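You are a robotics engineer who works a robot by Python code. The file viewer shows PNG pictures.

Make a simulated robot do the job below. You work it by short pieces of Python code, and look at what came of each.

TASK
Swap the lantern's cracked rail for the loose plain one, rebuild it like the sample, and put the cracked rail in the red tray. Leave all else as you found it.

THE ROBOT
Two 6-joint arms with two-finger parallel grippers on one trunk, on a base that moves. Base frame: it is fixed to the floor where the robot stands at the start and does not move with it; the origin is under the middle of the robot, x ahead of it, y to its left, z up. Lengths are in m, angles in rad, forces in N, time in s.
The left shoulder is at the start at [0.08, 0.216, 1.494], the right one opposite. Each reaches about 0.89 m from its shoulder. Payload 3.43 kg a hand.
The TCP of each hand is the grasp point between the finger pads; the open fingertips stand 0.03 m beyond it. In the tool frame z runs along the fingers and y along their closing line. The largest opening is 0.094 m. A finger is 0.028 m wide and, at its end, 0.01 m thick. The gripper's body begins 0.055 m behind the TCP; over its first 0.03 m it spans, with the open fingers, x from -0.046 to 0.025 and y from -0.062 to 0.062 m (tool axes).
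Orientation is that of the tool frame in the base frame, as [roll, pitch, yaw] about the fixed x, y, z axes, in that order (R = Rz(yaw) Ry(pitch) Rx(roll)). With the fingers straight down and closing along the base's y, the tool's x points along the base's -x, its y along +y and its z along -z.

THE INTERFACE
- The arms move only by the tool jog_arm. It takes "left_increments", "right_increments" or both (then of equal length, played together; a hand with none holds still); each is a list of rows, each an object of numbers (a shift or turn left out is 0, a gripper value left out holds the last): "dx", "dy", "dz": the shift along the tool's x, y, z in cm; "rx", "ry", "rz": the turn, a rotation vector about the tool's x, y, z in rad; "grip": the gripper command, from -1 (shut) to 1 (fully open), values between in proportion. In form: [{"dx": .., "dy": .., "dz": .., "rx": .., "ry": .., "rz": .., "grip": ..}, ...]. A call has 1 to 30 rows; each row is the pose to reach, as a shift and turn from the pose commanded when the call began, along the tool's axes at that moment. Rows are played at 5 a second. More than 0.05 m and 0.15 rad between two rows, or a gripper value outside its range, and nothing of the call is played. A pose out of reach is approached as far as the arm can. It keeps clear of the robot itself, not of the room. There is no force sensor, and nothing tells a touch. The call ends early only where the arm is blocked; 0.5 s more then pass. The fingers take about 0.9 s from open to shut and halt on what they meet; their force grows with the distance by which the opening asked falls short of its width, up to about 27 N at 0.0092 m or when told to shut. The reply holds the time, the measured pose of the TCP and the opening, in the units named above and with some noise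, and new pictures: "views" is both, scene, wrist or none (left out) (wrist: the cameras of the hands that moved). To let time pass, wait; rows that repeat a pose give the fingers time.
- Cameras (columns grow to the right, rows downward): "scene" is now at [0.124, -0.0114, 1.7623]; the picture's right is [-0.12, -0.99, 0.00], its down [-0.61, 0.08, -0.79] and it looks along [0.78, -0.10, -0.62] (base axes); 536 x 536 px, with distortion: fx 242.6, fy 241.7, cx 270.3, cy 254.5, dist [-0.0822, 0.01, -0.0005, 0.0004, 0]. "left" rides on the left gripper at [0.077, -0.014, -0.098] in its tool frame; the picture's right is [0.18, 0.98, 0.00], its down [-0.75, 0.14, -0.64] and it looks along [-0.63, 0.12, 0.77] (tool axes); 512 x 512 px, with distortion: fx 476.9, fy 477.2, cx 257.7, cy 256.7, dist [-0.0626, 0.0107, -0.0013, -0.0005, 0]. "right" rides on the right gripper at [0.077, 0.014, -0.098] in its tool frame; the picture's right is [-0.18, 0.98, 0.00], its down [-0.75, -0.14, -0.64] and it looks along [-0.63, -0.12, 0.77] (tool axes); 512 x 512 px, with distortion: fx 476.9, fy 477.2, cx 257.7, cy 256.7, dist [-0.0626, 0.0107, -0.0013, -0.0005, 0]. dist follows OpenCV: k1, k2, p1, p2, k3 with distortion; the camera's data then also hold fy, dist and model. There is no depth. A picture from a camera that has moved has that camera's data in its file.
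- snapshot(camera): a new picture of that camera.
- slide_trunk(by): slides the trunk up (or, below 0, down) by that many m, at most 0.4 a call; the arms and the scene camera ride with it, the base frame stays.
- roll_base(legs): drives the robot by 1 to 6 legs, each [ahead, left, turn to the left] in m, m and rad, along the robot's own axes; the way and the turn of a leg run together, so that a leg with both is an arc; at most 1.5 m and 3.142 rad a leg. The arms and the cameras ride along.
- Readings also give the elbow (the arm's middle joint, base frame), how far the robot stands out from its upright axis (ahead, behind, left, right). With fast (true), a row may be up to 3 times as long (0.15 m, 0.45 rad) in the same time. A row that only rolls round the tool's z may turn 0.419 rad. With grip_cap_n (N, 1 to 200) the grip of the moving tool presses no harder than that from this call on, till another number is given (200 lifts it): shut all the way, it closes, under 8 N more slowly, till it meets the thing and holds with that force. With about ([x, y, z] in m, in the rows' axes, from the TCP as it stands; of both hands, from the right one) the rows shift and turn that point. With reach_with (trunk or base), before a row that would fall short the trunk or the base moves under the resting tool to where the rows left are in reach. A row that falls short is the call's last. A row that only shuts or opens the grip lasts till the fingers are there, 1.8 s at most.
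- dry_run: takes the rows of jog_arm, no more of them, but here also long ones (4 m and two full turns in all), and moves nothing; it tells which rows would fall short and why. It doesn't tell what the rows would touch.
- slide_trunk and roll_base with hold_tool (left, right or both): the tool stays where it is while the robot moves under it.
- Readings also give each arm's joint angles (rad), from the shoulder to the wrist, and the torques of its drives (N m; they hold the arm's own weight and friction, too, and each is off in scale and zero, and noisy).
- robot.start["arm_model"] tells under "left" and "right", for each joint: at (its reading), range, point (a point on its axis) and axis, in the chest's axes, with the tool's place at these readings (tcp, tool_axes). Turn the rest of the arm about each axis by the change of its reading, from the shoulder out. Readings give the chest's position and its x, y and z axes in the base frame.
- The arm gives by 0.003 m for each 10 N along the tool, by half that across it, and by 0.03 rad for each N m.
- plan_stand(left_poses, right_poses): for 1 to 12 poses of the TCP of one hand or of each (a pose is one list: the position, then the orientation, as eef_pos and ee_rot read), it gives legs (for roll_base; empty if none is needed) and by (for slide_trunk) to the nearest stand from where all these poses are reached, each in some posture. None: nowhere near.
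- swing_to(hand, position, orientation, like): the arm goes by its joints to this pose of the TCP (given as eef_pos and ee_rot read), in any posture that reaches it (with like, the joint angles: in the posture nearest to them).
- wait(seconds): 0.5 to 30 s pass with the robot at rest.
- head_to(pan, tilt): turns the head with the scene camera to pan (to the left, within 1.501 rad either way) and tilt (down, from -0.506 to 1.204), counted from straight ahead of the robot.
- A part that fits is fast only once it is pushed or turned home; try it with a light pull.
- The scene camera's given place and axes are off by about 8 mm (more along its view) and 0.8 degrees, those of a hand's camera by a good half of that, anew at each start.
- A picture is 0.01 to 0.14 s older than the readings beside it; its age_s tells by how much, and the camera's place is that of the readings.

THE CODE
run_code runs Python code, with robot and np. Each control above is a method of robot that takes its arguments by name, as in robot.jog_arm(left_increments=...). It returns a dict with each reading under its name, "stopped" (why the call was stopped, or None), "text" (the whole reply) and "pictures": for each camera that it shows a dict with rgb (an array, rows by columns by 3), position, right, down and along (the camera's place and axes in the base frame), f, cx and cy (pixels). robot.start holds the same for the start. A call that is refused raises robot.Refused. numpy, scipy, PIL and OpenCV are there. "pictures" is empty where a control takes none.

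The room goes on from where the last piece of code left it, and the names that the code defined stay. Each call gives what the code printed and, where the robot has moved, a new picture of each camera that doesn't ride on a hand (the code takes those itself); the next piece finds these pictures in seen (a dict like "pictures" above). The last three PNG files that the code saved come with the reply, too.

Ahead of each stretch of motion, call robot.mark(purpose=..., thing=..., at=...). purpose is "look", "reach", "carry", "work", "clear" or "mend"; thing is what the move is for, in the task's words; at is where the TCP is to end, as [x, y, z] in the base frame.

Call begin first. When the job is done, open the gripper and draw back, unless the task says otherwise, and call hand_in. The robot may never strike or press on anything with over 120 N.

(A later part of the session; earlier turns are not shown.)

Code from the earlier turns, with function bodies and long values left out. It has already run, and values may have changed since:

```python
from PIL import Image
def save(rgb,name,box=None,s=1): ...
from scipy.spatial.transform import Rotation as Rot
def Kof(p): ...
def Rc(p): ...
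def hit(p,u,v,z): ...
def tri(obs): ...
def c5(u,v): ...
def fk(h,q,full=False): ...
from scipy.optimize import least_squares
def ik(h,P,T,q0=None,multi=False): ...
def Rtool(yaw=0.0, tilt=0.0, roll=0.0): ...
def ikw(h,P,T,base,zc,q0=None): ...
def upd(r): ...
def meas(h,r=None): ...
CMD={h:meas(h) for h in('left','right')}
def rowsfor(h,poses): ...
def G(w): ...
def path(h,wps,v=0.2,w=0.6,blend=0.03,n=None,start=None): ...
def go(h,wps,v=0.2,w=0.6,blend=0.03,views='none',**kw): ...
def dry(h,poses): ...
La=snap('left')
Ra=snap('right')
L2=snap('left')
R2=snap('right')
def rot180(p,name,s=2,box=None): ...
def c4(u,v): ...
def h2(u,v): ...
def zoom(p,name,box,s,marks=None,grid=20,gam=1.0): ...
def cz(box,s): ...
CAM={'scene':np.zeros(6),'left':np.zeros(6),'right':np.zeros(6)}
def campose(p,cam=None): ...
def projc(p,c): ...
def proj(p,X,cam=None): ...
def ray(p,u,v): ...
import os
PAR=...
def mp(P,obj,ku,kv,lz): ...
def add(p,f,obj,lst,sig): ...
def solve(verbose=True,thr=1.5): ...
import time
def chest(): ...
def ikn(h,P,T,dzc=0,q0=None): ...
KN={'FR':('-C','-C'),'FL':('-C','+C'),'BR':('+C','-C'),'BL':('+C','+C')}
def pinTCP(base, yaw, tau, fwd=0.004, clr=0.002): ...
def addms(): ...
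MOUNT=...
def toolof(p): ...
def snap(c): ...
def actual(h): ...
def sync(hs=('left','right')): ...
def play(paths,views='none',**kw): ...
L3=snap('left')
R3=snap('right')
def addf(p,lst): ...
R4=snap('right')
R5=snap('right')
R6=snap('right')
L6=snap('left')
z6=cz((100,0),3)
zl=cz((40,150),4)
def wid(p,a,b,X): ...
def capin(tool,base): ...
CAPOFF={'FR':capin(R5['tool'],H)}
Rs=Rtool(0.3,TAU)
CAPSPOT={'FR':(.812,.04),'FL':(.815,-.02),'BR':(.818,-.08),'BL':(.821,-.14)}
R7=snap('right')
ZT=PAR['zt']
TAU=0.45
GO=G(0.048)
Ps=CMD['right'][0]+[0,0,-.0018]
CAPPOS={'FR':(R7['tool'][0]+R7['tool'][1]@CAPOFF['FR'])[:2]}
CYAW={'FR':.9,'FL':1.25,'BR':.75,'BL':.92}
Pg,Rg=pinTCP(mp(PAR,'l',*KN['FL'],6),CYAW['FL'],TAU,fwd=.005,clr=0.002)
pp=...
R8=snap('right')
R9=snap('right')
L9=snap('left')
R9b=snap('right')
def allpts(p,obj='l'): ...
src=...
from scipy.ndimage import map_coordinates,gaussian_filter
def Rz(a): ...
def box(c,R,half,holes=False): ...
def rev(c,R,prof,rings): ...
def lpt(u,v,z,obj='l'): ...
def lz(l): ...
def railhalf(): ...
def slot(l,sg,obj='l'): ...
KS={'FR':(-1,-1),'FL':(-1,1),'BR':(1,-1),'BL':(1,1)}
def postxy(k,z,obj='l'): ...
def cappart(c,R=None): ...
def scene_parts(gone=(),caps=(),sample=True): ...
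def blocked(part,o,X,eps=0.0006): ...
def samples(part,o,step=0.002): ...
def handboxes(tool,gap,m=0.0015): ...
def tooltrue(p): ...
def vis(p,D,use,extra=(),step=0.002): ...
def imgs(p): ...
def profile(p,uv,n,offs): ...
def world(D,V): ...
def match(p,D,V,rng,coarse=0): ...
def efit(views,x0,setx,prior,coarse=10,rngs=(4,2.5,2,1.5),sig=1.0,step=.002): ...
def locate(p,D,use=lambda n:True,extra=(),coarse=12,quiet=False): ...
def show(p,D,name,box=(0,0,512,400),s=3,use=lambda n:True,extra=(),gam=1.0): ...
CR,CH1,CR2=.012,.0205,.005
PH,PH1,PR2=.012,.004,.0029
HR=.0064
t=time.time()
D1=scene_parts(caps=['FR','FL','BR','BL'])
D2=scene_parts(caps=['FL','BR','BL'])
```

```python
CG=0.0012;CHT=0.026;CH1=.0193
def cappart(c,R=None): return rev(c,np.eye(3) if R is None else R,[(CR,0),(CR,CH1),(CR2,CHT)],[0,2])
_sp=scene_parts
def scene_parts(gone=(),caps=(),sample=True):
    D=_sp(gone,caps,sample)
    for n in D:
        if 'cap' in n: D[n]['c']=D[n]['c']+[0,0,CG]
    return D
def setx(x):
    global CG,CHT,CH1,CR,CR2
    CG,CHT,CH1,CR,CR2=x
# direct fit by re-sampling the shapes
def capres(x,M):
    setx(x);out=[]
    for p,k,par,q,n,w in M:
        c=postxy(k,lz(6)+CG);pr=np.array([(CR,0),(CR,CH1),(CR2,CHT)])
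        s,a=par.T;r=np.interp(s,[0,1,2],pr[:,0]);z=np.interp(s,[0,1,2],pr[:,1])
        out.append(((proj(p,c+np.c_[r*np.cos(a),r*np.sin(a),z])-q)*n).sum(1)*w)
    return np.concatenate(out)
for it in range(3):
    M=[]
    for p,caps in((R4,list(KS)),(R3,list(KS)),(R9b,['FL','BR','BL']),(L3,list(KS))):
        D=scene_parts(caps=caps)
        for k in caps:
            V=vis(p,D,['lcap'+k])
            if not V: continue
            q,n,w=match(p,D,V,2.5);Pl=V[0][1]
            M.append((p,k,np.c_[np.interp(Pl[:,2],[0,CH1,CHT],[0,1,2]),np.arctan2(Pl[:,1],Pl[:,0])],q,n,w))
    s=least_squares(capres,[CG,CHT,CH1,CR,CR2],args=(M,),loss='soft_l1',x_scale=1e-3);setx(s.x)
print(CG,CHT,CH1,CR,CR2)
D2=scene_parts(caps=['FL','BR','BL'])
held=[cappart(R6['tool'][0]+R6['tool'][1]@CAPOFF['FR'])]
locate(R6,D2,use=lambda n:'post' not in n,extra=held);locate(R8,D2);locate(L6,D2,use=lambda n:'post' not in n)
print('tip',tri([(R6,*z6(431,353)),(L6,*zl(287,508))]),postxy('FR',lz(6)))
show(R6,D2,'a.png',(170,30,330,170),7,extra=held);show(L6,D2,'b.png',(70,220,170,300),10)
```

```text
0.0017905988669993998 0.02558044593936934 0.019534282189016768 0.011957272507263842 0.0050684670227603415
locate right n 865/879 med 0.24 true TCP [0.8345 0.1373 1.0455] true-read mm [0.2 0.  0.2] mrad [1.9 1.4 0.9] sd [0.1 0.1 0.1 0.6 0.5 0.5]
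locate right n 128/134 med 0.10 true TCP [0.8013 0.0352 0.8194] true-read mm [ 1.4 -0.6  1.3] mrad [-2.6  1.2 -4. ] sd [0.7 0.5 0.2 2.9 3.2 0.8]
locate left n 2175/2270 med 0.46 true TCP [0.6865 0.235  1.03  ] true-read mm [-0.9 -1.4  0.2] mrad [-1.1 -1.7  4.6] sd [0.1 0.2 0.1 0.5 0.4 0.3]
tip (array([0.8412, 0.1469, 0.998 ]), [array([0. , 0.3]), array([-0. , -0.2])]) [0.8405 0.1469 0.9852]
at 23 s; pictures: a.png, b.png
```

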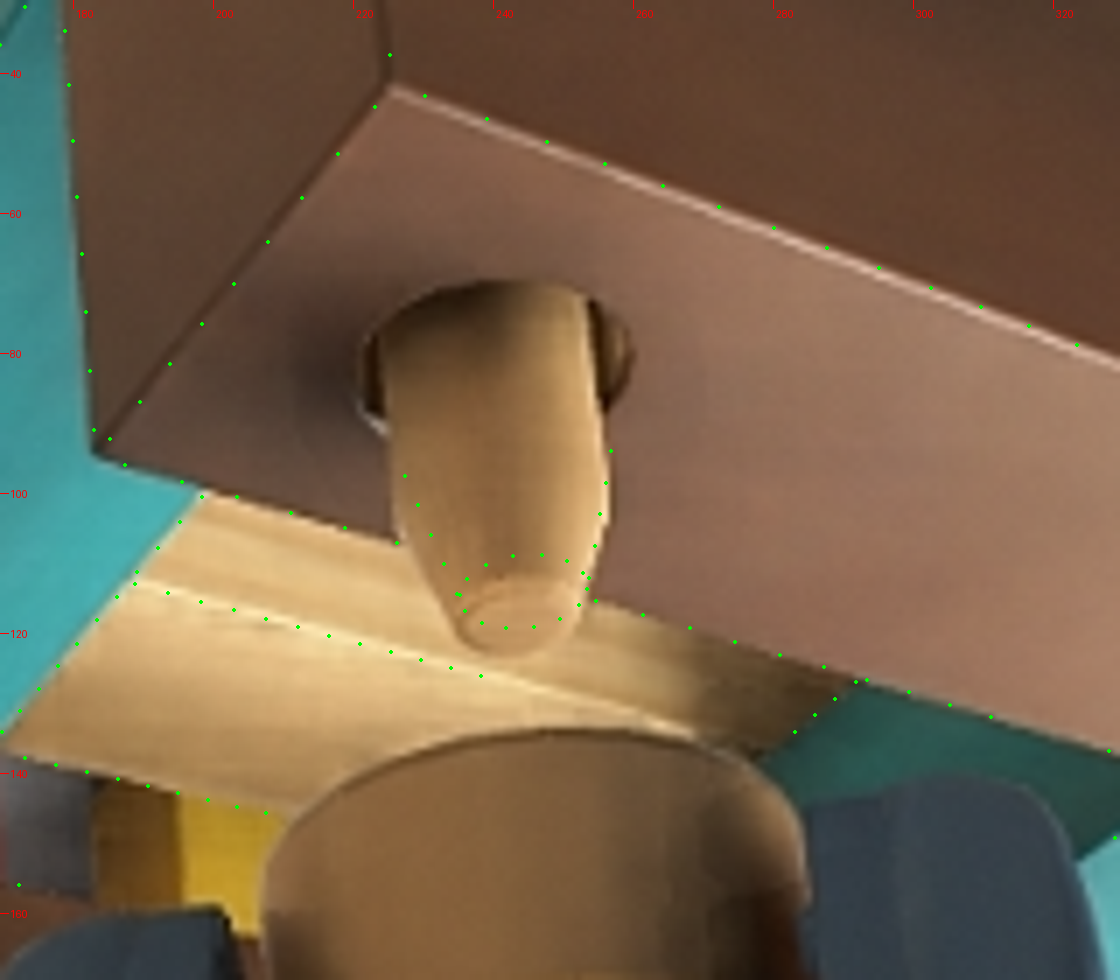

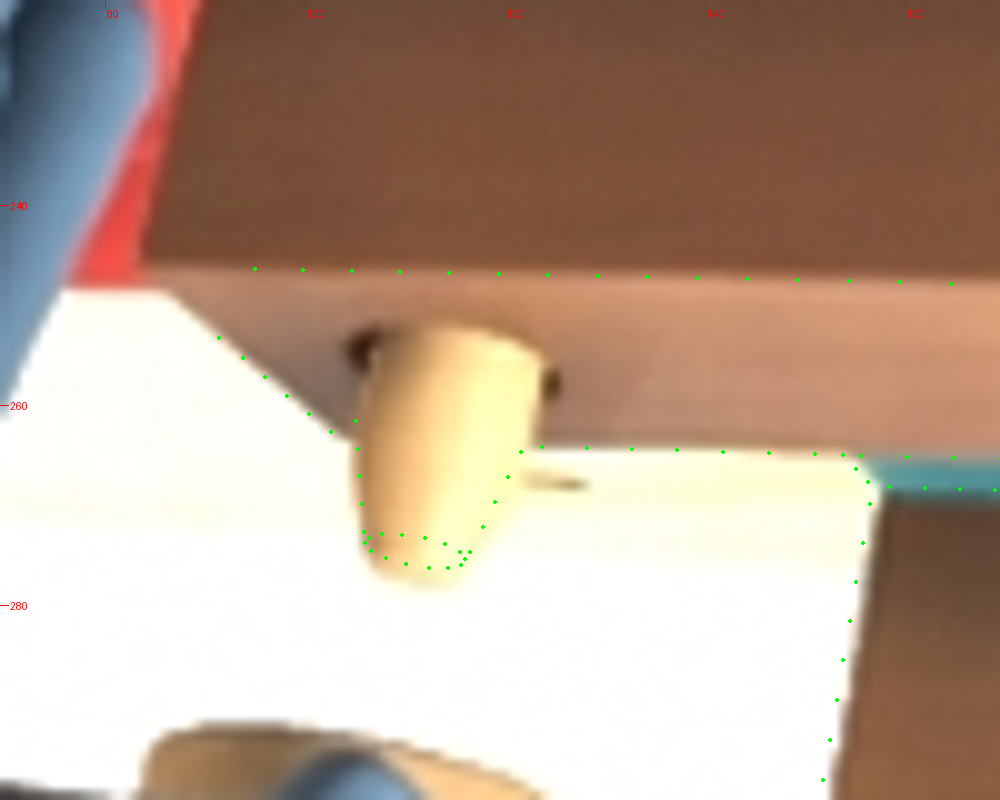

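```python
PH,PH1,PR2=.013,.007,.0028
def relock(h,p): CMD[h]=tooltrue(p)
def fitcap(p,c0,D,R0=None,free=(1,1,1),tilt=0.02,coarse=6):
    R0=np.eye(3) if R0 is None else R0;D=dict(D)
    def setx(x): D['cap']=cappart(np.array(c0)+x[:3],Rot.from_rotvec([x[3],x[4],0]).as_matrix()@R0)
    x,sd,info=efit([(p,lambda:D,lambda n:n=='cap',())],np.zeros(5),setx,lambda x:x/np.r_[np.where(free,.005,.0002),tilt,tilt],coarse)
    print('cap',D['cap']['c'],'moved mm',np.round(x[:3]*1e3,1),'tilt',np.round(x[3:],3),'sd',np.round(sd*1e3,1),info)
    return D['cap']
locate(R9b,D2);relock('right',R9b)
P,R=CMD['right']
robot.mark(purpose='work',thing='lantern cap (front left)',at=(P+[0,0,.03]).tolist())
r=play({'right':[(P,R,-1)]})
Dn=scene_parts(caps=['BR','BL']);Dn.pop('postFL')
c0=postxy('FL',lz(6)+CG)
Ra1=snap('right');locate(Ra1,Dn,extra=[cappart(c0)]);fitcap(Ra1,c0,Dn,free=(0,0,1),tilt=.003)
r=play({'right':[(P+[0,0,.001],R,None),(P+[0,0,.002],R,None)]})
Ra2=snap('right');locate(Ra2,Dn,extra=[cappart(c0)]);fitcap(Ra2,c0,Dn,free=(0,0,1),tilt=.003)
zoom(Ra1,'a.png',(160,90,340,260),5);zoom(Ra2,'b.png',(160,90,340,260),5)
```

```text
locate right n 419/426 med 0.25 true TCP [0.8202 0.2531 1.0206] true-read mm [-0.6 -1.5 -2. ] mrad [-0.6  1.2 -0.4] sd [0.2 0.1 0.2 0.9 0.9 0.8]
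right t=24.2 at [0.821  0.2544 1.0225] err mm [0.8 1.3 1.9] mrad [-0.9 -2.4  0.6] gap 0.0227 tq [-1.07, 13.72, -1.36, 8.51, 0.15, 0.64, -0.01]
chest [0.4816, 0.0219, 1.4931]
locate right n 411/417 med 0.24 true TCP [0.8205 0.2525 1.0205] true-read mm [-0.6 -1.9 -2. ] mrad [1.5 1.4 2.3] sd [0.3 0.2 0.2 1.1 1.4 0.8]
cap [0.8225 0.2591 0.987 ] moved mm [-0.1 -0.3  0. ] tilt [-0. -0.] sd [0.2 0.3 0.2 3.  2.9] n 36/36 med 0.34
right t=25.6 at [0.8208 0.2519 1.0237] err mm [ 0.6 -1.2  1.1] mrad [ 2.7 -3.6  1.7] gap 0.0227 tq [-0.73, 11.36, -0.89, 6.93, 0.06, 0.6, -0.04]
chest [0.4813, 0.0219, 1.4931]
locate right n 426/428 med 0.25 true TCP [0.8203 0.2518 1.0229] true-read mm [-0.5 -0.1 -0.8] mrad [0.9 4.1 0.5] sd [0.3 0.2 0.2 1.  1.4 0.8]
cap [0.8225 0.2589 0.9891] moved mm [-0.1 -0.5  2.2] tilt [-0. -0.] sd [0.2 0.3 0.2 3.  2.9] n 36/36 med 0.50
at 26 s; pictures: scene, a.png, b.png
```

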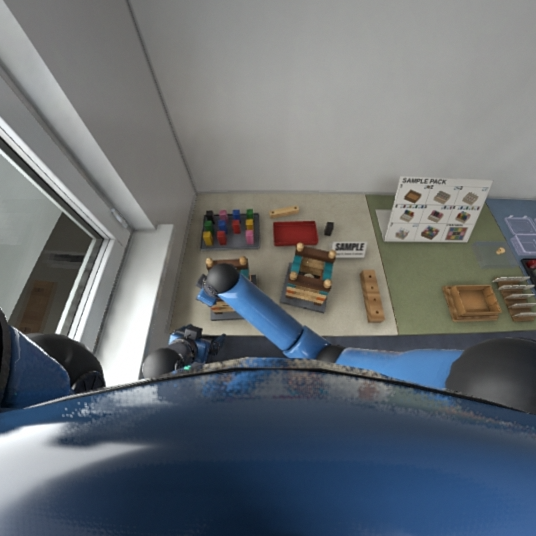

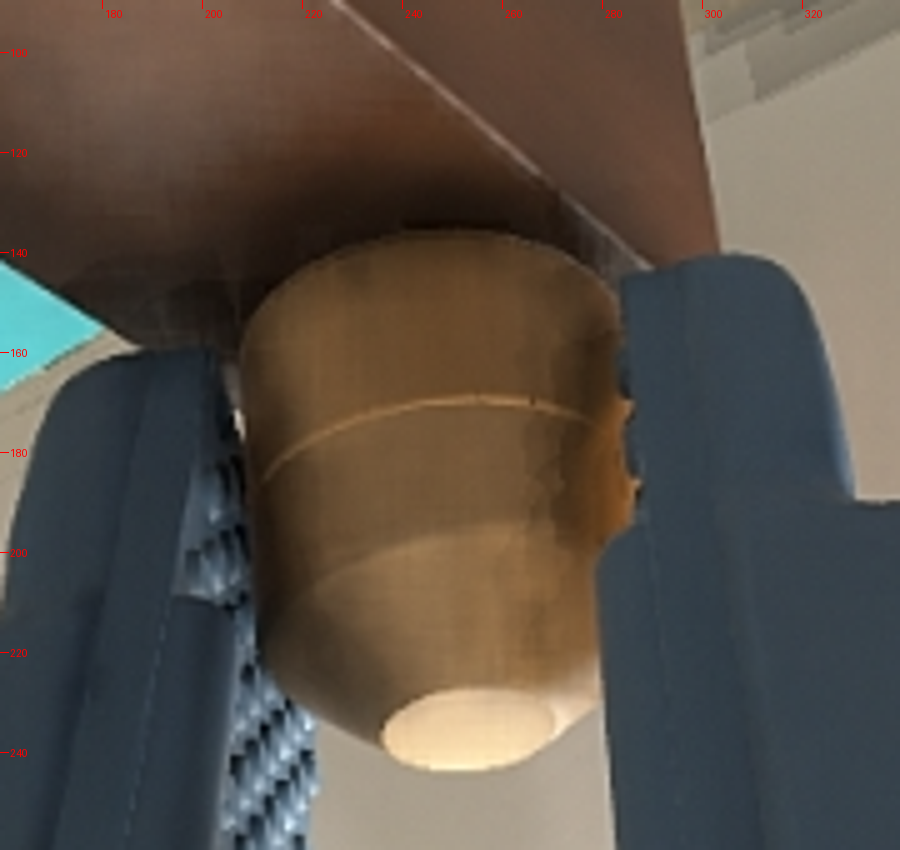

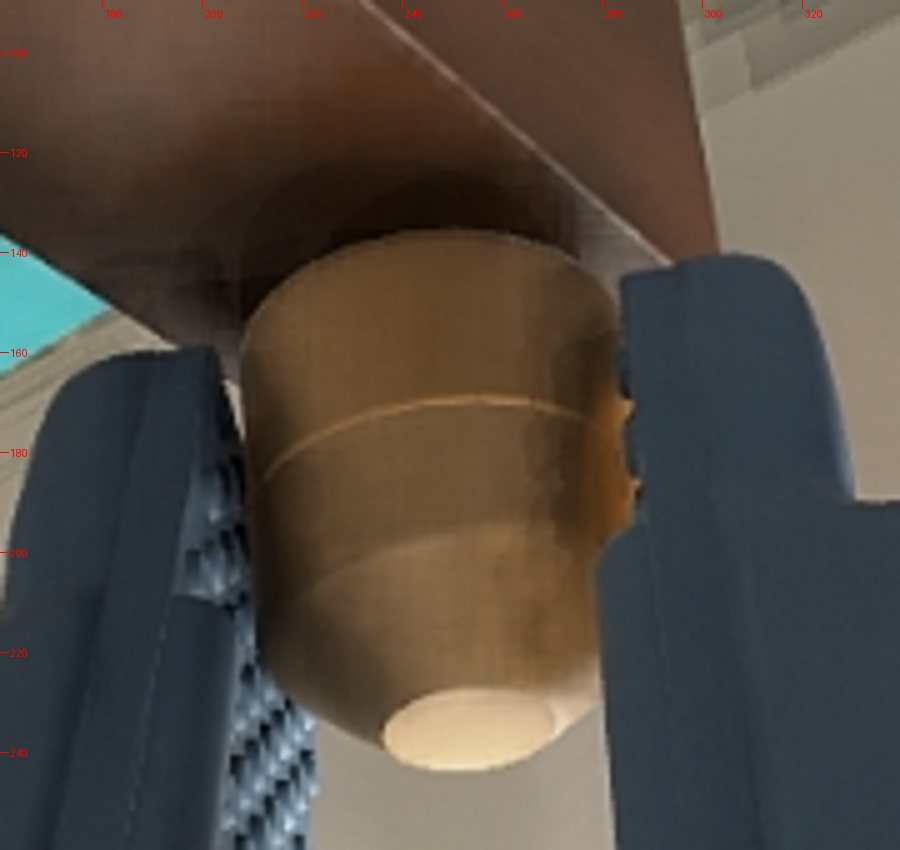

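```python
NAME={'FR':'front right','FL':'front left','BR':'back right','BL':'back left'}
CAPOFF['FL']=capin(tooltrue(Ra2),[0.8225,0.2589,0.9891])
Rs=Rtool(0.3,TAU)
def cap_park(k):
    P,R=CMD['right'];Ps=np.r_[CAPSPOT[k],ZT]-Rs@CAPOFF[k]
    robot.mark(purpose='carry',thing='lantern cap (%s)'%NAME[k],at=Ps.tolist())
    go('right',[(np.r_[P[:2],1.06],R,None,.09),([.803,Ps[1]+.02,1.06],Rtool(.55,TAU)),(Ps+[0,0,.03],Rs),(Ps,Rs,None,.045)],v=.26,blend=.03)
    a=snap('right');play({'right':[(Ps,Rs,GO)]});b=snap('right')
    return a,b
def cap_reach(k):
    P,R=CMD['right'];Pg,Rg=pinTCP(postxy(k,lz(6)),CYAW[k],TAU,fwd=.005,clr=0.003)
    robot.mark(purpose='reach',thing='lantern cap (%s)'%NAME[k],at=Pg.tolist())
    go('right',[(P+[-.003,0,.05],R,GO),([.80,P[1]+.02,1.075],Rtool(.55,TAU),GO),(Pg+[0,0,.05],Rg,GO),(Pg,Rg,GO,.07)],v=.27,blend=.035)
    return snap('right')
def two(a,b,name,box=(100,60,420,380),s=2):
    zoom(a,'t1.png',box,s);zoom(b,'t2.png',box,s);A=Image.open('t1.png');B=Image.open('t2.png')
    im=Image.new('RGB',(A.width*2,A.height));im.paste(A,(0,0));im.paste(B,(A.width,0));os.remove('t1.png');os.remove('t2.png');im.save(name)
PK={}
PK['FL']=cap_park('FL');two(*PK['FL'],'a.png')
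Rb=cap_reach('BR');Dn=scene_parts(caps=['BR','BL']);locate(Rb,Dn);print(CMD['right'][0]);show(Rb,Dn,'b.png',s=2)
```

```text
right t=29.5 at [ 0.8101 -0.0219  0.8192] err mm [2.  0.  3.2] mrad [-4.5 -5.9 -1.8] gap 0.0227 tq [-0.37, 2.01, -1.04, 5.74, -0.24, 0.49, -0.06]
chest [0.4813, 0.0218, 1.4932]
right t=30.2 at [ 0.8101 -0.022   0.8189] err mm [ 2.  -0.1  2.9] mrad [-4.5 -5.9 -1.7] gap 0.0484 tq [-1.05, 1.35, -0.38, 7.07, -0.29, 0.38, -0.06]
chest [0.4812, 0.0217, 1.4932]
Traceback (most recent call last):
  File "code31", line 21, in <module>
    Rb=cap_reach('BR');Dn=scene_parts(caps=['BR','BL']);locate(Rb,Dn);print(CMD['right'][0]);show(Rb,Dn,'b.png',s=2)
  File "code31", line 14, in cap_reach
    go('right',[(P+[-.003,0,.05],R,GO),([.80,P[1]+.02,1.075],Rtool(.55,TAU),GO),(Pg+[0,0,.05],Rg,GO),(Pg,Rg,GO,.07)],v=.27,blend=.035)
    ~~^^^^^^^^^^^^^^^^^^^^^^^^^^^^^^^^^^^^^^^^^^^^^^^^^^^^^^^^^^^^^^^^^^^^^^^^^^^^^^^^^^^^^^^^^^^^^^^^^^^^^^^^^^^^^^^^^^^^^^^^^^^^^^^^
  File "code7", line 61, in go
    def go(h,wps,v=0.2,w=0.6,blend=0.03,views='none',**kw): return play({h:path(h,wps,v,w,blend)},views,**kw)
                                                                   ~~~~^^^^^^^^^^^^^^^^^^^^^^^^^^^^^^^^^^^^^^
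  File "code18", line 27, in play
    r=upd(robot.jog_arm(views=views,**a,**kw))
          ~~~~~~~~~~~~~^^^^^^^^^^^^^^^^^^^^^^
Refused: row 2 steps farther than a row can; nothing moved
at 30 s; pictures: scene, a.png
```

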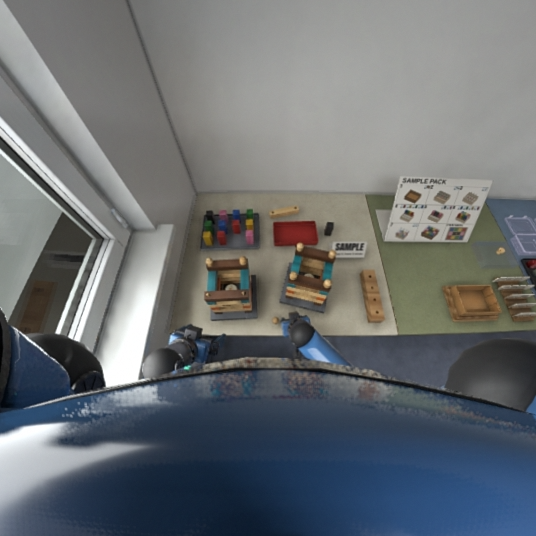

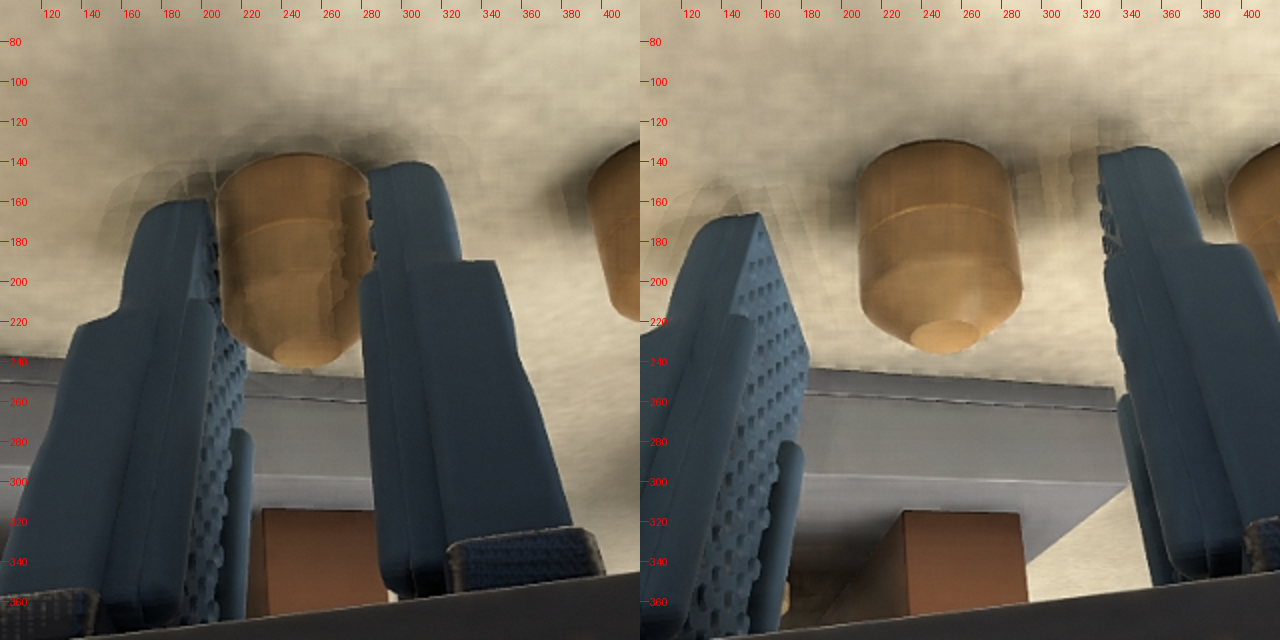

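```python
_path=path
def path(h,wps,v=0.2,w=0.6,blend=0.03,n=None,start=None):
    pp=_path(h,wps,v,w,blend,n,start)
    while True:
        S=[start or CMD[h]]+pp
        if all(np.linalg.norm(b[0]-a[0])<.0492 and Rot.from_matrix(a[1].T@b[1]).magnitude()<.147 for a,b in zip(S[:-1],S[1:])): return pp
        pp=_path(h,wps,v,w,blend,len(pp)+1,start)
def cap_fix(k,p,Dn):
    p0=p['tool'];locate(p,Dn);c=fitcap(p,np.r_[CAPSPOT[k],ZT],Dn,free=(1,1,0),tilt=.001,coarse=12);CAPPOS[k]=c['c'][:2];return c
Dn=scene_parts(caps=['BR','BL'])
cap_fix('FL',PK['FL'][1],Dn);cap_fix('FR',R8,Dn)
print(CMD['right'][0])
relock('right',PK['FL'][1])
Rb=cap_reach('BR');locate(Rb,Dn);print(CMD['right'][0]);show(Rb,Dn,'b.png',s=2)
```

```text
locate right n 204/222 med 0.23 true TCP [ 0.8108 -0.0232  0.8184] true-read mm [ 0.8 -1.2 -0.5] mrad [2.3 8.3 2.8] sd [0.6 0.6 0.3 2.8 2.4 1.1]
cap [ 0.8177 -0.0213  0.7822] moved mm [ 2.7 -1.3  0.1] tilt [0. 0.] sd [0.3 0.1 0.2 1.  1. ] n 86/89 med 0.23
locate right n 127/133 med 0.09 true TCP [0.8013 0.0352 0.8194] true-read mm [ 1.4 -0.6  1.3] mrad [-2.6  1.2 -3.9] sd [0.7 0.5 0.2 2.9 3.2 0.8]
cap [0.8117 0.0384 0.7821] moved mm [-0.3 -1.6 -0.1] tilt [-0.  0.] sd [0.3 0.1 0.1 1.  1. ] n 88/89 med 0.23
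[ 0.808 -0.022  0.816]
right t=33.5 at [0.945  0.1618 1.0208] err mm [-4.1  0.7 -0.5] mrad [ 1.2 -6.2 -0.8] gap 0.0484 tq [-0.3, 11.35, -0.67, 6.89, -0.16, 0.64, -0.01]
chest [0.4815, 0.0218, 1.4931]
locate right n 496/503 med 0.25 true TCP [0.9457 0.1608 1.0203] true-read mm [ 0.7 -0.9 -0.5] mrad [ 0.4  3.8 -3. ] sd [0.2 0.2 0.1 1.  0.9 0.6]
[0.9491 0.1611 1.0213]
at 34 s; pictures: scene, b.png
```

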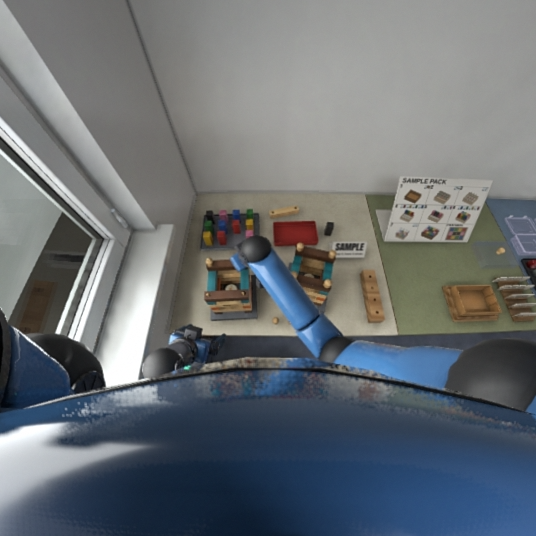

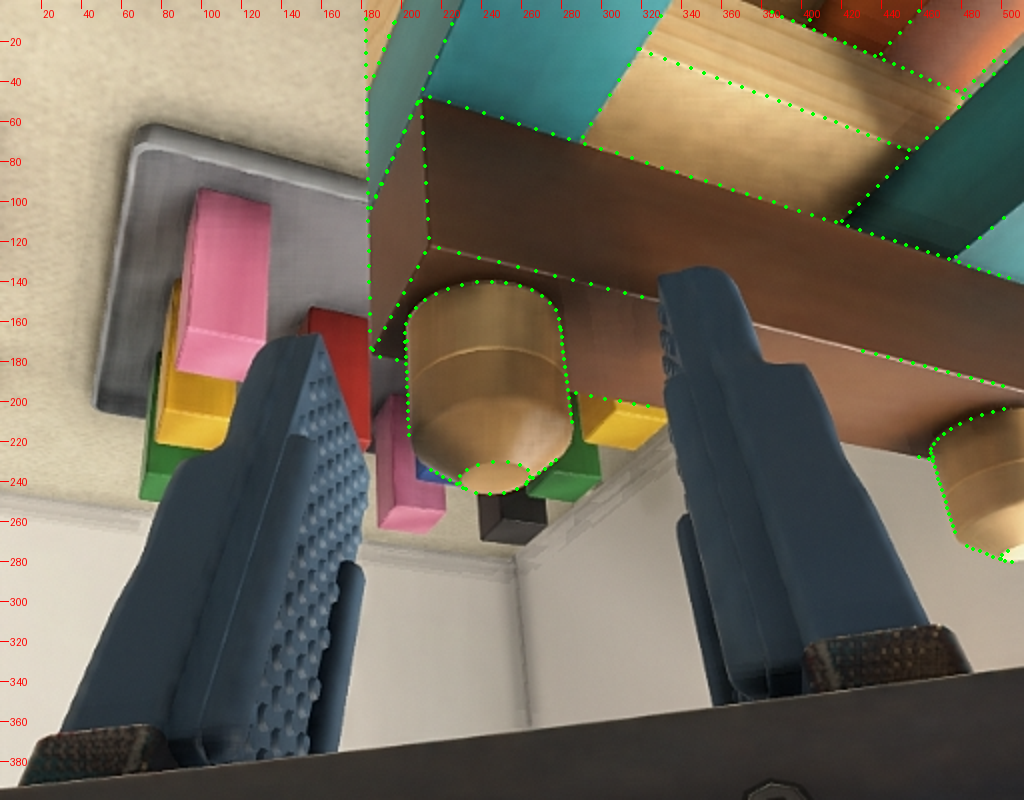

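```python
def cap_take(k,p,caps):
    relock('right',p);P,R=CMD['right']
    Pg,Rg=pinTCP(postxy(k,lz(6)),CYAW[k],TAU,fwd=.005,clr=0.003)
    robot.mark(purpose='work',thing='lantern cap (%s)'%NAME[k],at=Pg.tolist())
    play({'right':[(Pg,Rg,None),(Pg,Rg,-1)]})
    Dn=scene_parts(caps=caps);Dn.pop('post'+k);c0=postxy(k,lz(6)+CG)
    a=snap('right');locate(a,Dn,extra=[cappart(c0)]);c=fitcap(a,c0,Dn,free=(0,0,1),tilt=.003)
    CAPOFF[k]=capin(tooltrue(a),c['c']);print(CAPOFF[k]);return a
def cap_park(k):
    P,R=CMD['right'];Ps=np.r_[CAPSPOT[k],ZT-.0015]-Rs@CAPOFF[k]-[.002,0,0]
    robot.mark(purpose='carry',thing='lantern cap (%s)'%NAME[k],at=Ps.tolist())
    go('right',[(np.r_[P[:2],1.068],R,None,.09),([.80,Ps[1]+.02,1.075],Rtool(.55,TAU)),(Ps+[0,0,.03],Rs),(Ps,Rs,None,.045)],v=.24,blend=.025)
    a=snap('right');play({'right':[(Ps,Rs,GO)]});b=snap('right')
    return a,b
a=cap_take('BR',Rb,['BL'])
assert .021<a['gap']<.025
PK['BR']=cap_park('BR');two(*PK['BR'],'a.png')
Dn=scene_parts(caps=['BL']);cap_fix('BR',PK['BR'][1],Dn)
Rb=cap_reach('BL');locate(Rb,Dn);print(CMD['right'][0]);show(Rb,Dn,'b.png',s=2)
```

```text
right t=35.2 at [0.9488 0.1619 1.0222] err mm [-0.3  0.8  0.9] mrad [ 1.9 -4.8  4.2] gap 0.0226 tq [-0.23, 14.47, -0.77, 8.67, -0.35, 0.85, -0.07]
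chest [0.4813, 0.022, 1.4931]
locate right n 399/402 med 0.32 true TCP [0.9493 0.1614 1.0217] true-read mm [ 0.5 -0.5 -0.5] mrad [-1.9  2.4 -5.1] sd [0.2 0.2 0.2 1.1 1.2 0.8]
cap [0.953  0.1648 0.9873] moved mm [-0.1  0.   0.3] tilt [-0.001 -0.   ] sd [0.2 0.1 0.1 3.  2.9] n 36/36 med 0.22
[0.0104 0.     0.0331]
right t=39.7 at [ 0.8151 -0.083   0.8165] err mm [ 3.9 -1.4  1.5] mrad [-3.  -2.7 -0.1] gap 0.0226 tq [-1.05, -0.69, -0.51, 5.29, -0.19, 0.45, -0.02]
chest [0.4811, 0.0217, 1.4932]
right t=40.5 at [ 0.814  -0.0819  0.8152] err mm [ 2.8 -0.4  0.2] mrad [-2.8 -4.6  2. ] gap 0.0478 tq [-1.31, 0.51, -0.39, 6.58, -0.18, 0.46, -0.02]
chest [0.4815, 0.0217, 1.4931]
locate right n 79/95 med 0.19 true TCP [ 0.8162 -0.0828  0.8153] true-read mm [ 2.2 -0.8  0.1] mrad [ 0.4  2.6 -2.9] sd [1.  0.7 0.5 3.6 4.4 2.2]
cap [ 0.8212 -0.0813  0.7821] moved mm [ 3.2 -1.3 -0.1] tilt [0. 0.] sd [0.3 0.1 0.2 1.  1. ] n 87/89 med 0.28
right t=44.6 at [0.9341 0.2732 1.0217] err mm [2.3 0.2 0.4] mrad [-2.2 -1.6  4. ] gap 0.0478 tq [-1.13, 15.18, -0.37, 7.56, -0.06, 0.36, -0.01]
chest [0.4813, 0.0217, 1.4932]
locate right n 222/226 med 0.23 true TCP [0.9329 0.2735 1.0209] true-read mm [-1.3  0.3 -0.8] mrad [-1.7  5.6  2.8] sd [0.5 0.4 0.2 2.6 3.1 1.1]
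[0.9318 0.273  1.0213]
at 45 s; pictures: scene, a.png, b.png
```

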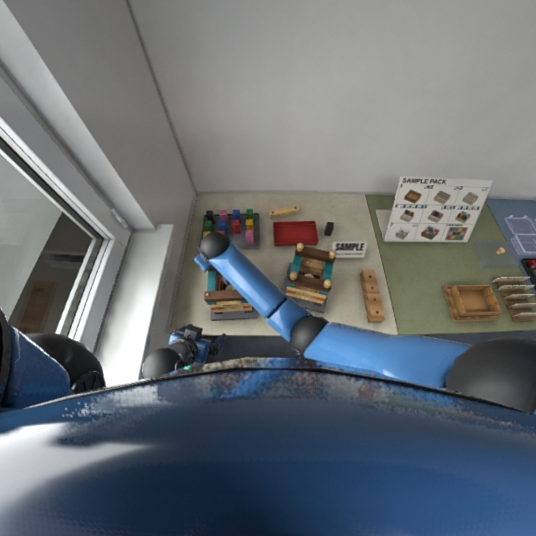

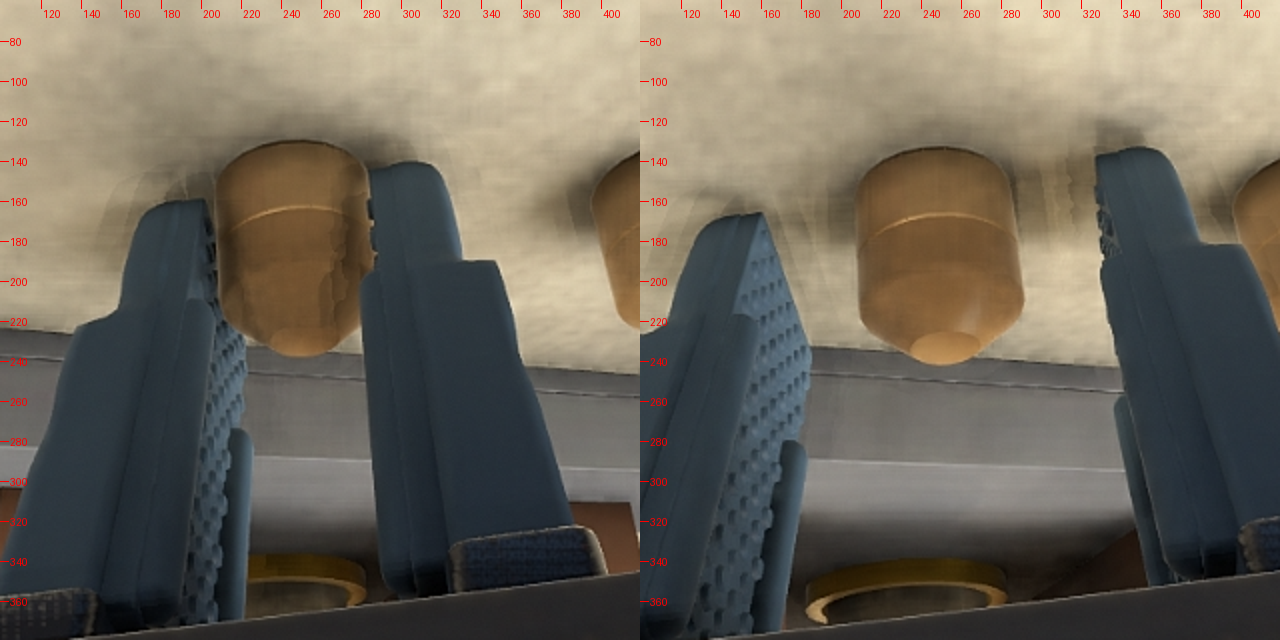

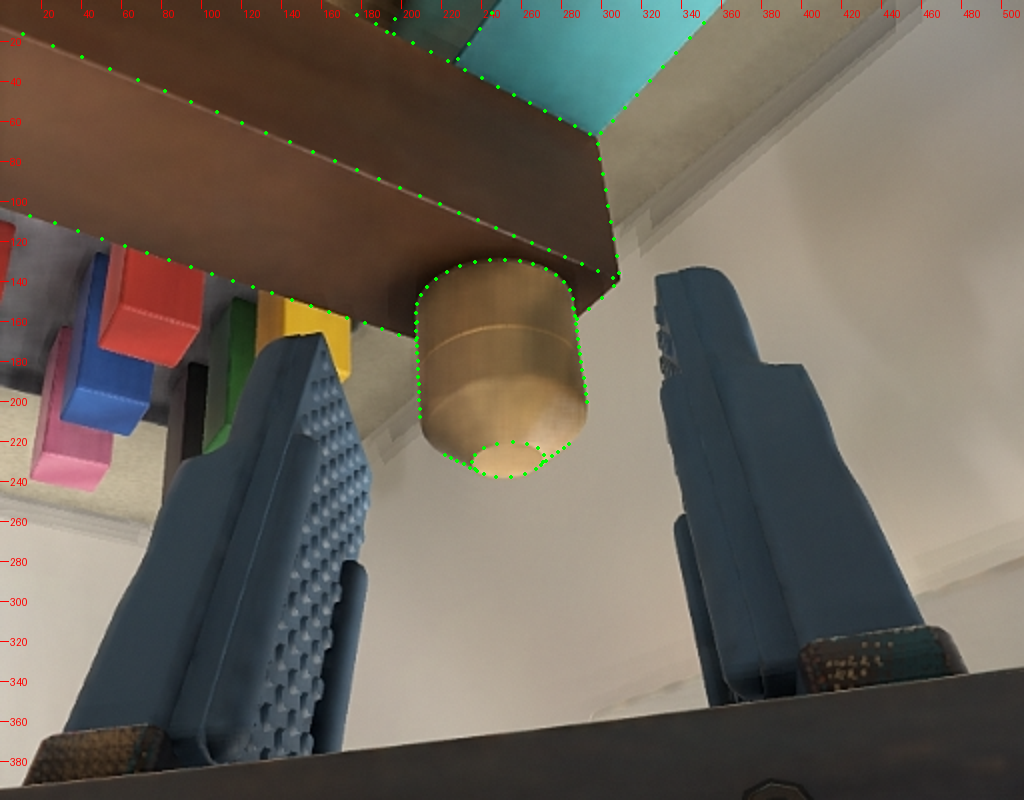

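```python
a=cap_take('BL',Rb,[])
assert .021<a['gap']<.025
CAPOFF['BL'][2]+=.0005
PK['BL']=cap_park('BL');two(*PK['BL'],'a.png')
Dn=scene_parts();cap_fix('BL',PK['BL'][1],Dn)
def railTCP(c,yaw,tau,shift=.008,d=.019):
    # c: rail centre; the fingertips' middle ends d below the rail's top, shift behind its centre
    R=Rtool(yaw,tau);f=np.array([np.cos(yaw),np.sin(yaw),0])
    return np.array(c)+[0,0,PAR['h']/2-d]-f*shift-R[:,2]*.03,R
LA=PAR['la']
for n,(l,sg) in dict(bf=(5,-1),bb=(5,1),tr=(4,-1),tl=(4,1),cr=(3,-1)).items():
    for tau in(.1,.2,.3):
        P,R=railTCP(slot(l,sg)[0],LA+(np.pi/2 if l%2 else 0),tau)
        print(n,tau,P,''.join('#' if ikn('right',np.r_[P[:2],z],R)[1]<2e-3 else '.' for z in np.arange(1.02,1.111,.01)))
for c,yaw in(((.905,-.505),-.1),((.905,-.435),0),((1.035,-.243),.05),((.875,-.25),.05)):
    for tau in(.1,.2,.3):
        P,R=railTCP(np.r_[c,ZT+.015],yaw,tau);q,e=ikn('right',P,R);print(c,tau,q,e<2e-3,''.join('#' if ikn('right',np.r_[P[:2],z],R)[1]<2e-3 else '.' for z in np.arange(1.02,1.111,.01)))
```

```text
right t=45.8 at [0.9313 0.2728 1.0217] err mm [-0.5 -0.2  0.4] mrad [ 3.  -7.3 -0.7] gap 0.0229 tq [-1.28, 15.53, -0.97, 7.18, 0.03, 0.5, 0.01]
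chest [0.4814, 0.0217, 1.4932]
locate right n 122/123 med 0.23 true TCP [0.9311 0.2726 1.021 ] true-read mm [-0.2 -0.2 -0.6] mrad [-2.2  5.4  1.4] sd [0.6 0.4 0.4 2.7 3.3 2. ]
cap [0.9348 0.2773 0.987 ] moved mm [-0.3 -0.   0. ] tilt [-0.001 -0.   ] sd [0.2 0.2 0.2 3.1 3. ] n 34/37 med 0.26
[ 0.0094 -0.      0.0332]
right t=50.5 at [ 0.8138 -0.1416  0.8179] err mm [0.7 0.2 2.8] mrad [  5.9 -13.5   1.4] gap 0.0229 tq [-0.6, -1.38, -0.4, 4.47, 0.05, 0.18, 0.0]
chest [0.4808, 0.0218, 1.4943]
right t=51.2 at [ 0.8129 -0.1428  0.8155] err mm [-0.2 -1.   0.4] mrad [  6.4 -12.2  -5.2] gap 0.0484 tq [-0.03, -0.85, -0.08, 6.73, -0.01, 0.44, 0.06]
chest [0.4809, 0.0226, 1.4931]
locate right n 190/217 med 0.23 true TCP [ 0.8151 -0.1423  0.8144] true-read mm [ 2.3  0.6 -1.2] mrad [4.3 8.5 3.9] sd [0.7 0.6 0.6 3.5 3.9 1.6]
cap [ 0.8218 -0.1403  0.782 ] moved mm [ 0.8 -0.3 -0.1] tilt [0. 0.] sd [0.3 0.1 0.2 1.  1. ] n 88/89 med 0.26
bf 0.1 [0.8333 0.1923 0.9961] ######....
bf 0.2 [0.8337 0.1893 0.9956] ########..
bf 0.3 [0.8342 0.1865 0.9949] ##########
bb 0.1 [0.9458 0.2102 0.9961] ##########
bb 0.2 [0.9463 0.2073 0.9956] ##########
bb 0.3 [0.9467 0.2044 0.9949] ##########
tr 0.1 [0.8859 0.1541 0.9661] #######...
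tr 0.2 [0.883  0.1536 0.9657] #########.
tr 0.3 [0.8801 0.1532 0.9649] ##########
tl 0.1 [0.868  0.2666 0.9661] ##########
tl 0.2 [0.8651 0.2662 0.9657] ##########
tl 0.3 [0.8622 0.2657 0.9649] ##########
cr 0.1 [0.8333 0.1923 0.9362] ######....
cr 0.2 [0.8337 0.1893 0.9357] ########..
cr 0.3 [0.8342 0.1865 0.935 ] ##########
(0.905, -0.505) 0.1 [ 0.9119  0.2931  0.      0.9749  0.0709 -1.1937 -0.7464] True ######....
(0.905, -0.505) 0.2 [ 0.9489  0.2379  0.      1.0428  0.151  -1.1391 -0.8133] True ########..
(0.905, -0.505) 0.3 [ 0.9883  0.1918  0.      1.0869  0.2425 -1.0787 -0.8926] True ##########
(0.905, -0.435) 0.1 [ 0.794   0.1379  0.      1.1896  0.068  -1.2519 -0.7237] True #####.....
(0.905, -0.435) 0.2 [ 0.8349  0.0887  0.      1.2398  0.1459 -1.1845 -0.791 ] True #######...
(0.905, -0.435) 0.3 [ 0.8788  0.0465  0.      1.2713  0.2357 -1.1146 -0.8722] True #########.
(1.035, -0.243) 0.1 [ 0.2288  0.2783  0.      0.9965  0.0203 -1.1767 -0.1964] True #######...
(1.035, -0.243) 0.2 [ 0.2396  0.205   0.      1.0884  0.0444 -1.0978 -0.2167] True #########.
(1.035, -0.243) 0.3 [ 0.2514  0.1409  0.      1.1544  0.0738 -1.0029 -0.2427] True ##########
(0.875, -0.25) 0.1 [ 0.3362 -0.1852  0.      1.5431  0.0306 -1.2625 -0.3049] True ####......
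(0.875, -0.25) 0.2 [ 0.3634 -0.2407  0.      1.5796  0.0693 -1.15   -0.3465] True #######...
(0.875, -0.25) 0.3 [ 0.3951 -0.2911  0.      1.6005  0.1202 -1.0305 -0.4033] True ##########
at 51 s; pictures: scene, a.png
```

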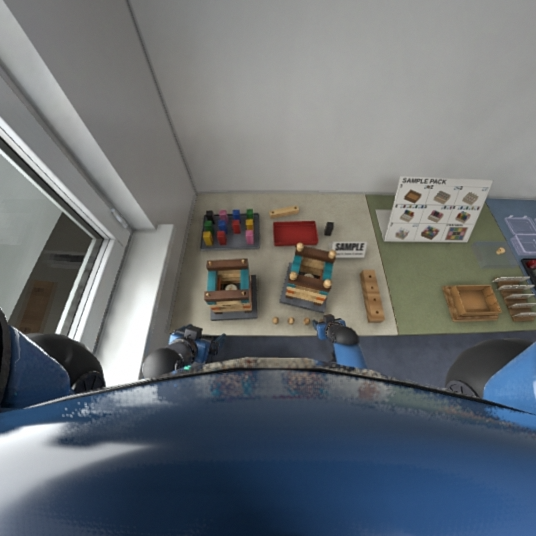

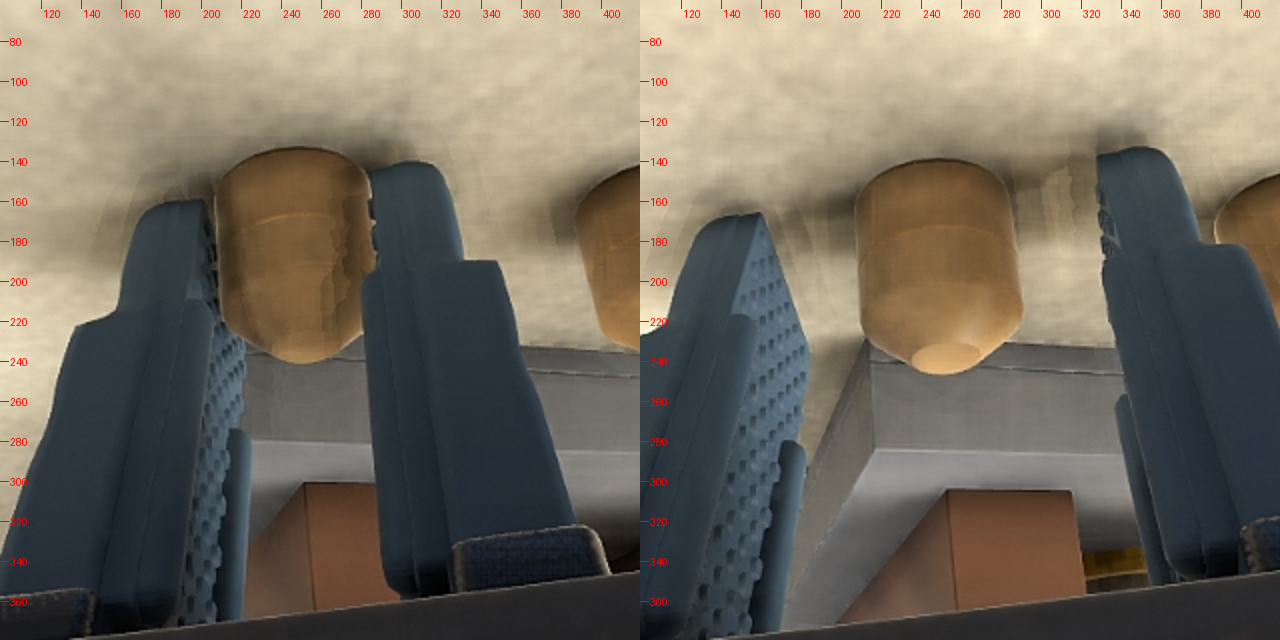

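```python
TR=0.25
Pg,Rg=railTCP(slot(5,-1)[0],LA+np.pi/2,TR)
P,R=CMD['right']
pp=path('right',[(P+[-.003,0,.05],R,GO),([.795,-.11,1.06],Rtool(.8,.35),GO),(Pg+[0,0,.055],Rg,GO),(Pg,Rg,GO,.08)],v=.24,w=.7,blend=.035)
dry('right',pp)
robot.mark(purpose='reach',thing='front brown top rail',at=Pg.tolist())
r=play({'right':pp})
GONE=[]
def parts():
    D=scene_parts(gone=GONE)
    for n in D:
        if n[0]=='l' and n[1] in '345': D[n]['holes']=True
    return D
Rb=snap('right');Lb=snap('left');Dn=parts();locate(Rb,Dn);print(CMD['right'][0]);show(Rb,Dn,'a.png',s=3);zoom(Lb,'b.png',(0,0,512,400),2)
```

```text
every row is in reach
right t=55.2 at [0.8321 0.1884 0.9947] err mm [-1.8  0.5 -0.6] mrad [ 1.7 -6.1  2. ] gap 0.0484 tq [-0.77, 11.71, -0.82, 7.62, 0.04, 0.19, 0.0]
chest [0.4809, 0.0223, 1.4932]
locate right n 901/966 med 0.29 true TCP [0.8318 0.1879 0.9946] true-read mm [-0.3 -0.5 -0.1] mrad [-0.4  1.5 -4.4] sd [0.1 0.1 0.1 0.5 0.3 0.4]
[0.834  0.1879 0.9953]
at 55 s; pictures: scene, a.png, b.png
```

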